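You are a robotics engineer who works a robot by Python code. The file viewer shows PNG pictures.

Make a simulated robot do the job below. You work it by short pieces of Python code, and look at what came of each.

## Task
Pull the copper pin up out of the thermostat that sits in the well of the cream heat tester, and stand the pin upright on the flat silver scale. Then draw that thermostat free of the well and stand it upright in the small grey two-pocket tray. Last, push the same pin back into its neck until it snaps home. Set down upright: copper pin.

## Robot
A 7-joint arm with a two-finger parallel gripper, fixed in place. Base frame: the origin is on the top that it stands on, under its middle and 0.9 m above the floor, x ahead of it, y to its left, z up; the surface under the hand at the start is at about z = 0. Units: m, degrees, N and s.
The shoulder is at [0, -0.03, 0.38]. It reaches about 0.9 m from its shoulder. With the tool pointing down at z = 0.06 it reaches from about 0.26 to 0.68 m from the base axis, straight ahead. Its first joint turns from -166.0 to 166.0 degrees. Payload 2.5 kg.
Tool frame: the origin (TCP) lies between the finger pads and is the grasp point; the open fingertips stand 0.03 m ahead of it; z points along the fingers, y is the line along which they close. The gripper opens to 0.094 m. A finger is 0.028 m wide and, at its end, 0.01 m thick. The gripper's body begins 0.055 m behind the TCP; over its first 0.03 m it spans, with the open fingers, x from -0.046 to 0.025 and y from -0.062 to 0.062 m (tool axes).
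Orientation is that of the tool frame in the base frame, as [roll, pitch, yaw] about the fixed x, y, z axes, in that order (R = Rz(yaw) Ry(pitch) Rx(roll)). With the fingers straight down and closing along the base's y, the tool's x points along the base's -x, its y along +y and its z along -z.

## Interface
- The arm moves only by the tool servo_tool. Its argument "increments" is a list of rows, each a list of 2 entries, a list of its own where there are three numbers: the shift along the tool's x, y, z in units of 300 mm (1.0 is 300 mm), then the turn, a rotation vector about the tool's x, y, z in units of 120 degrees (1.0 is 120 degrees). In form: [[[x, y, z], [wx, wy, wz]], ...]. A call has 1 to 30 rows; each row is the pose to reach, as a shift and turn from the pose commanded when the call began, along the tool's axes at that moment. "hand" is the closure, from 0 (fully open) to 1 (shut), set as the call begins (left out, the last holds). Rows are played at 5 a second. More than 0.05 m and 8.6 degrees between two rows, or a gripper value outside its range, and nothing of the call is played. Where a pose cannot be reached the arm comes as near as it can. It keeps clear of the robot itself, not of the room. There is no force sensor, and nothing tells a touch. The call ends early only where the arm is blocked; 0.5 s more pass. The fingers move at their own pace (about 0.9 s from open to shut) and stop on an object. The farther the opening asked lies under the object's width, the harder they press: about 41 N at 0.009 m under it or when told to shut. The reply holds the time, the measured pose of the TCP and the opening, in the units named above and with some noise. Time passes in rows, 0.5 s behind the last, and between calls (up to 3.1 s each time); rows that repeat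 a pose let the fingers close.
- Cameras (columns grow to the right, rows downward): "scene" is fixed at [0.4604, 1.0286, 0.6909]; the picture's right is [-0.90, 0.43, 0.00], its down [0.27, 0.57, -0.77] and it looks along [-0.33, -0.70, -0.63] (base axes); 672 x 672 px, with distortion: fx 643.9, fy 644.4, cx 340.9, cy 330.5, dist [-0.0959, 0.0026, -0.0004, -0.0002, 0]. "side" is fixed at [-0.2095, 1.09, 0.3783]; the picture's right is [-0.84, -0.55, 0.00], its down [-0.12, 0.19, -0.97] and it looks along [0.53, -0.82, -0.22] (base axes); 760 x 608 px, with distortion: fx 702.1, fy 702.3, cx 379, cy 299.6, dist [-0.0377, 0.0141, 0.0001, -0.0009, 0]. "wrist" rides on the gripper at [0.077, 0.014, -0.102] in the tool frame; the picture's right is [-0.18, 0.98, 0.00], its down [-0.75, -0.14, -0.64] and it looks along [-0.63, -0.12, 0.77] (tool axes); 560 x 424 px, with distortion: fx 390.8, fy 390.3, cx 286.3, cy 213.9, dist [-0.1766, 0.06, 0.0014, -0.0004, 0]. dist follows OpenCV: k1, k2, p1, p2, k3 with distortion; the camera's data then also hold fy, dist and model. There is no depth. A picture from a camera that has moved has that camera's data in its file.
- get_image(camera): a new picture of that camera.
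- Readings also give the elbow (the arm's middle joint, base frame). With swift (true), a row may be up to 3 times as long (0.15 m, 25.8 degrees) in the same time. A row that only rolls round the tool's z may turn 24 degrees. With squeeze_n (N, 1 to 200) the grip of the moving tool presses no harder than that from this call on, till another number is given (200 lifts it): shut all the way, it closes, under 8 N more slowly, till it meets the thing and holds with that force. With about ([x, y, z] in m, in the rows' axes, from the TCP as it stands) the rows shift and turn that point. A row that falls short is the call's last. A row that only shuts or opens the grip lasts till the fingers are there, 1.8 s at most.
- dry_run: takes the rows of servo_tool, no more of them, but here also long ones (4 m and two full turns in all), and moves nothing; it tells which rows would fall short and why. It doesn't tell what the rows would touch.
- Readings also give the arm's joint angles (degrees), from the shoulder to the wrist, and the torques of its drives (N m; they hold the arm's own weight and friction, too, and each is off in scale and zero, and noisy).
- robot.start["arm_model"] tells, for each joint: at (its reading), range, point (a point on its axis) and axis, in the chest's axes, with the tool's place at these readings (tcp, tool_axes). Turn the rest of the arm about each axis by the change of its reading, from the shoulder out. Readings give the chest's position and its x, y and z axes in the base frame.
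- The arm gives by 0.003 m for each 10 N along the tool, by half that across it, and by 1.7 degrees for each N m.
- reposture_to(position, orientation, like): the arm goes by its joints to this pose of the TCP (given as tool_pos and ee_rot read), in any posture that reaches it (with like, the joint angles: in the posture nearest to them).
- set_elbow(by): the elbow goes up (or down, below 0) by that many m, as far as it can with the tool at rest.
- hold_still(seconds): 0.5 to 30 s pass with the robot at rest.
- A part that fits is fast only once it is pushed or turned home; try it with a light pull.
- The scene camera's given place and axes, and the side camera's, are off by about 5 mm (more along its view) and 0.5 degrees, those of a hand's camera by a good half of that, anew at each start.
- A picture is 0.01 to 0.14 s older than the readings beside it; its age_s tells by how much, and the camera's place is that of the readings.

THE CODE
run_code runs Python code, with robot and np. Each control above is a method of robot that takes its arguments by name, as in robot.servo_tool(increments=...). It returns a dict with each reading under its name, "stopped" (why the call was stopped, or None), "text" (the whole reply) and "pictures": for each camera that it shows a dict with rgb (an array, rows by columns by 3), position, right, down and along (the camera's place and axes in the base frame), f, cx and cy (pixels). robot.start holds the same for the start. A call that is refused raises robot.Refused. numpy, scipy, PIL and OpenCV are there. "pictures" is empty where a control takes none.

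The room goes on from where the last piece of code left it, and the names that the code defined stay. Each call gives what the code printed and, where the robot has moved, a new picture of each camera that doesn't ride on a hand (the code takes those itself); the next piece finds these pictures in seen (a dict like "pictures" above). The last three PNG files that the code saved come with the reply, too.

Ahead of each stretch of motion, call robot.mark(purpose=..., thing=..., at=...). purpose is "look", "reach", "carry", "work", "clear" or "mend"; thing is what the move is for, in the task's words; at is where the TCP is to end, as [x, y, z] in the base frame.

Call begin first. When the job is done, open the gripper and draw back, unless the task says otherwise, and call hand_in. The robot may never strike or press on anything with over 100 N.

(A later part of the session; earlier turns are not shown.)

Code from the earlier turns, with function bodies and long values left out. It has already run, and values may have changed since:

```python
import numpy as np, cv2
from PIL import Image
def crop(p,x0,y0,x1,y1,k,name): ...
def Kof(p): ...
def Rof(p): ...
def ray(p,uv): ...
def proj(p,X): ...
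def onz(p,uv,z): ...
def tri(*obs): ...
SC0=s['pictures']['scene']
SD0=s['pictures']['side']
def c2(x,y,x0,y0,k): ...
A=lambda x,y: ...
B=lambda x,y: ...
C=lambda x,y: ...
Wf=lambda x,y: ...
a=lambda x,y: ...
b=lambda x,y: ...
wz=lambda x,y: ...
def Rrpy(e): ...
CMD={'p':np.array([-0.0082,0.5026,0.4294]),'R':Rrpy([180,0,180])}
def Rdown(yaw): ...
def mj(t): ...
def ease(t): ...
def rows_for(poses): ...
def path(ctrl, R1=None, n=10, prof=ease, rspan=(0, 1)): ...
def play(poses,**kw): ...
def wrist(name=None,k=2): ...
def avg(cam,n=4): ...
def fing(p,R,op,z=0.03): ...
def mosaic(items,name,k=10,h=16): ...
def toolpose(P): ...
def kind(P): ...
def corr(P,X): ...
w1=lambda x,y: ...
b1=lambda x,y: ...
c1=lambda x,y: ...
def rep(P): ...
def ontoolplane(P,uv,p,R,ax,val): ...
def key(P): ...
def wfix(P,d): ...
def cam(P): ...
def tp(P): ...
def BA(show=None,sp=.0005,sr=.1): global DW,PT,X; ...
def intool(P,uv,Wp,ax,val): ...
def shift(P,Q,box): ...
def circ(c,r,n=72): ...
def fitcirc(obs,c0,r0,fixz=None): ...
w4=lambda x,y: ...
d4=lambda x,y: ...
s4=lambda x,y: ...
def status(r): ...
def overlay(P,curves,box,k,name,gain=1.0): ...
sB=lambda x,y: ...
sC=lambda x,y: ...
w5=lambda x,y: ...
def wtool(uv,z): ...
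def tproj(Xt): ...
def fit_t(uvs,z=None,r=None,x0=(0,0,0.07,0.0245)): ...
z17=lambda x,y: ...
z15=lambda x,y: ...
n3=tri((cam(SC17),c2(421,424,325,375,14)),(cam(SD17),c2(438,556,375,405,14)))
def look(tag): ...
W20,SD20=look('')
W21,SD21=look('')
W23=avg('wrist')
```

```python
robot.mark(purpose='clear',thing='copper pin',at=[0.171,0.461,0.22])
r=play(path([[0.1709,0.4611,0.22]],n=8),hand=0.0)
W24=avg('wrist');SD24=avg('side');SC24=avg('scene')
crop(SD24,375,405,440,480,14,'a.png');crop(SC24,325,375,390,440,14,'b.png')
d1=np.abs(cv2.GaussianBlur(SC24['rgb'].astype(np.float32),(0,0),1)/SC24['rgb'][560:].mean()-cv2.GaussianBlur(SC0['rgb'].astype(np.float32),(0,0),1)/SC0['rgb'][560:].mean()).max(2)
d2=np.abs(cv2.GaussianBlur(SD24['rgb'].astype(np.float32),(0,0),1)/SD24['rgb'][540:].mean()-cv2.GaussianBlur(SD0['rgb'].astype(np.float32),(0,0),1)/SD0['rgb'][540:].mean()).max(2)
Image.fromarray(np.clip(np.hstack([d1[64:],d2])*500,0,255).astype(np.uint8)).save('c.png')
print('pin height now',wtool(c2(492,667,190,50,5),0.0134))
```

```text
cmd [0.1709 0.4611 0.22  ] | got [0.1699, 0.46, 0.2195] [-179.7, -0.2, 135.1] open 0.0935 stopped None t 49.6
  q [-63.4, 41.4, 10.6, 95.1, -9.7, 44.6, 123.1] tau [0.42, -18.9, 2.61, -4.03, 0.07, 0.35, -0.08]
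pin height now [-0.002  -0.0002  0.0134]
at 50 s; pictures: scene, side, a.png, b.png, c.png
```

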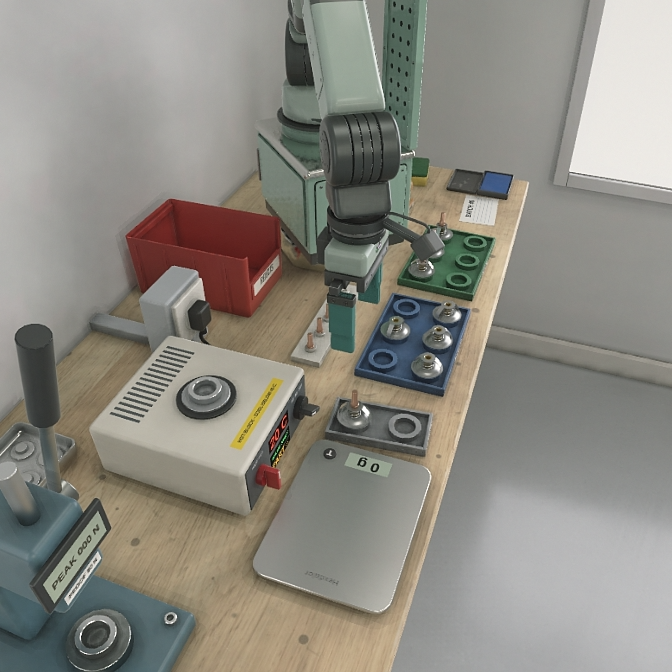

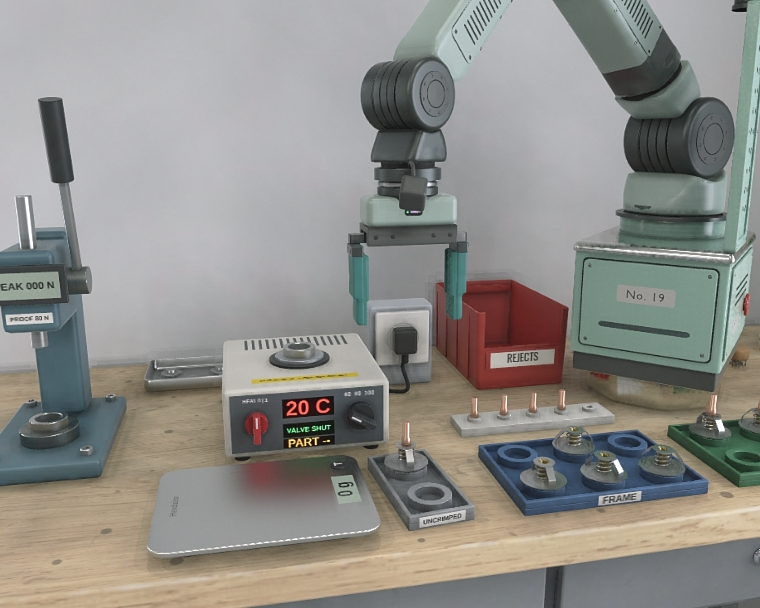

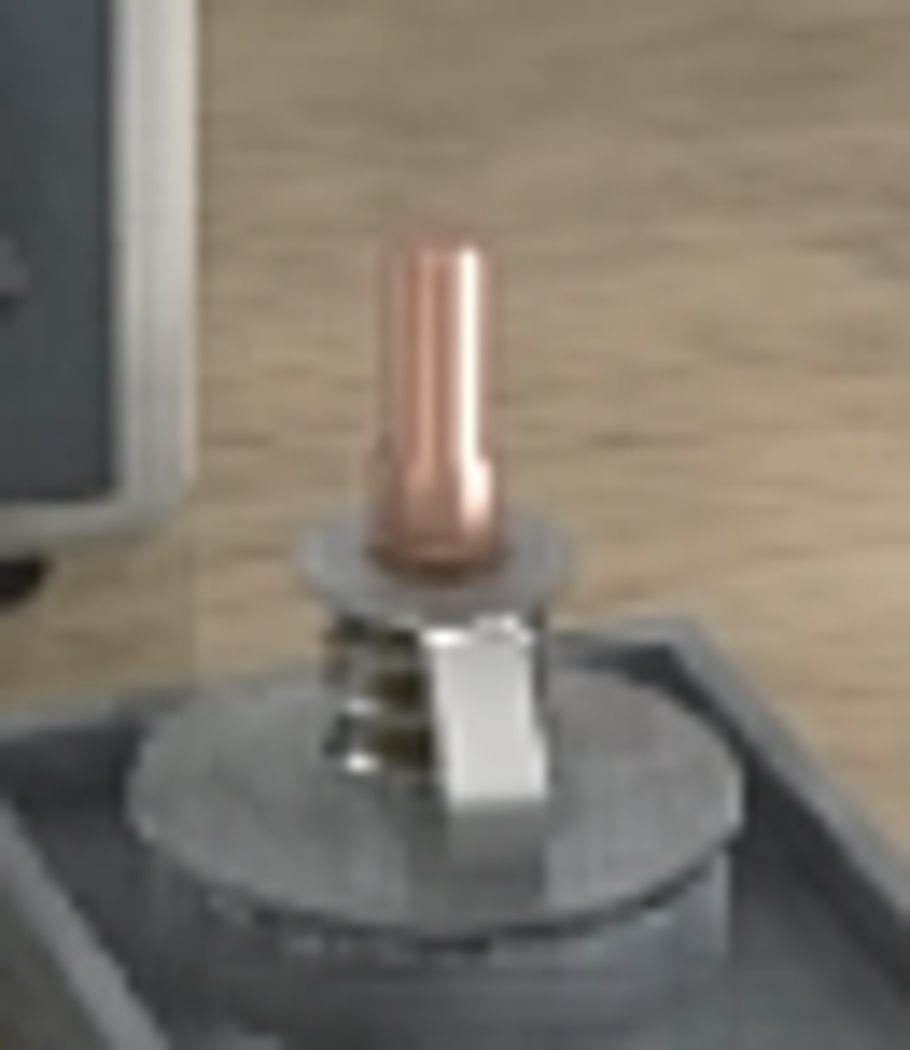

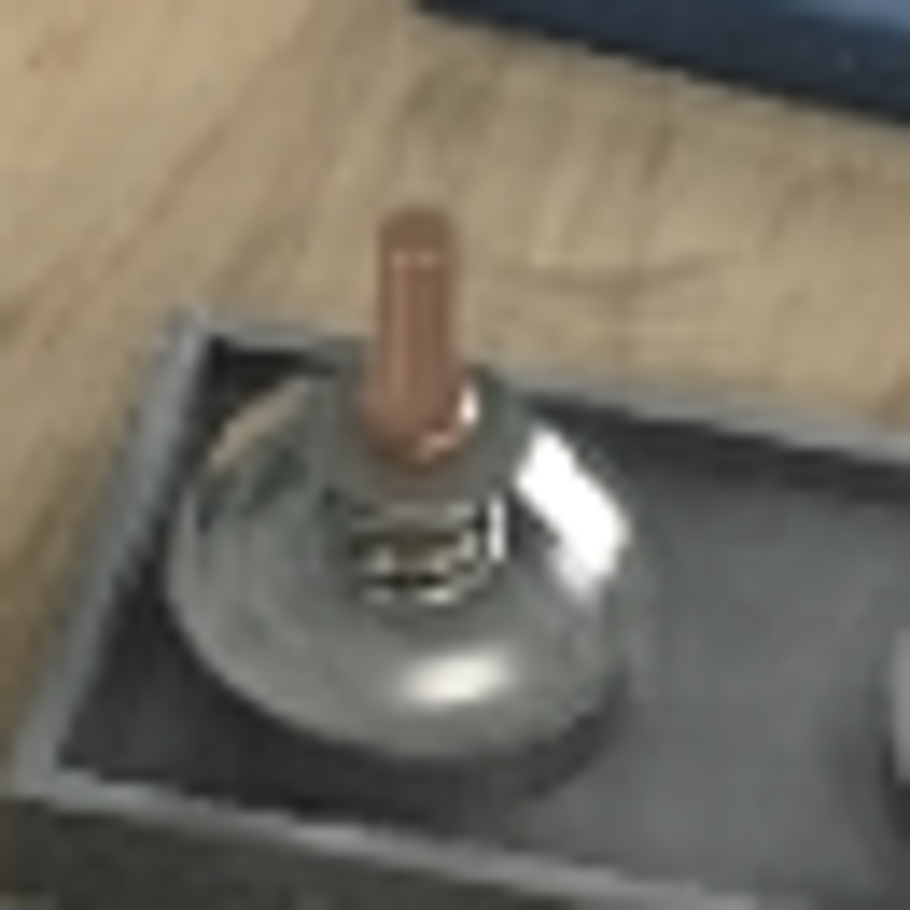

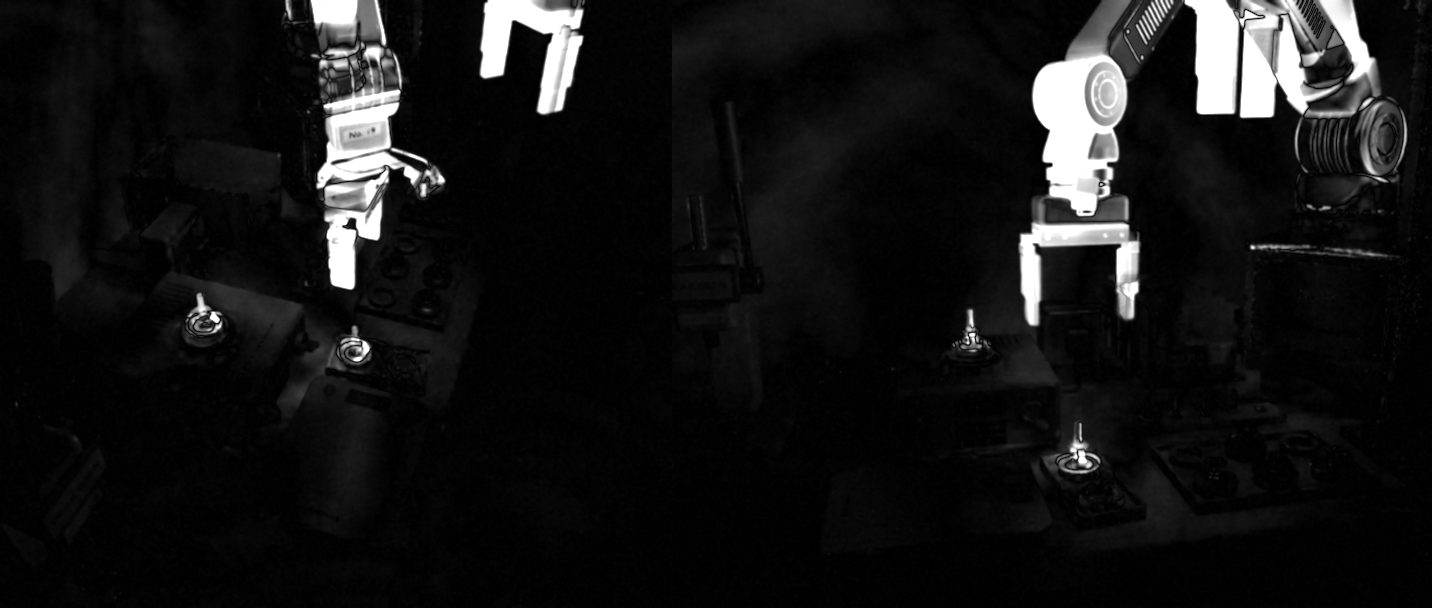

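```python
top=tri((cam(SC24),c2(417,233,325,375,14)),(cam(SD24),c2(441,236,375,405,14)))
print(top,n3[0],'height now',top[0][2]-n3[0][2],'at start',PT['pintop'][2]-PT['neck'][2])
```

```text
(array([0.1716, 0.4592, 0.0674]), [array([ 0. , -0.2]), array([-0.1,  0.1])]) [0.171  0.4599 0.0402] height now 0.02718703509269143 at start 0.028171363006368716
at 50 s; pictures: none, as the robot has not moved
```

Request:
hand_in()

```text
Handed in.
```

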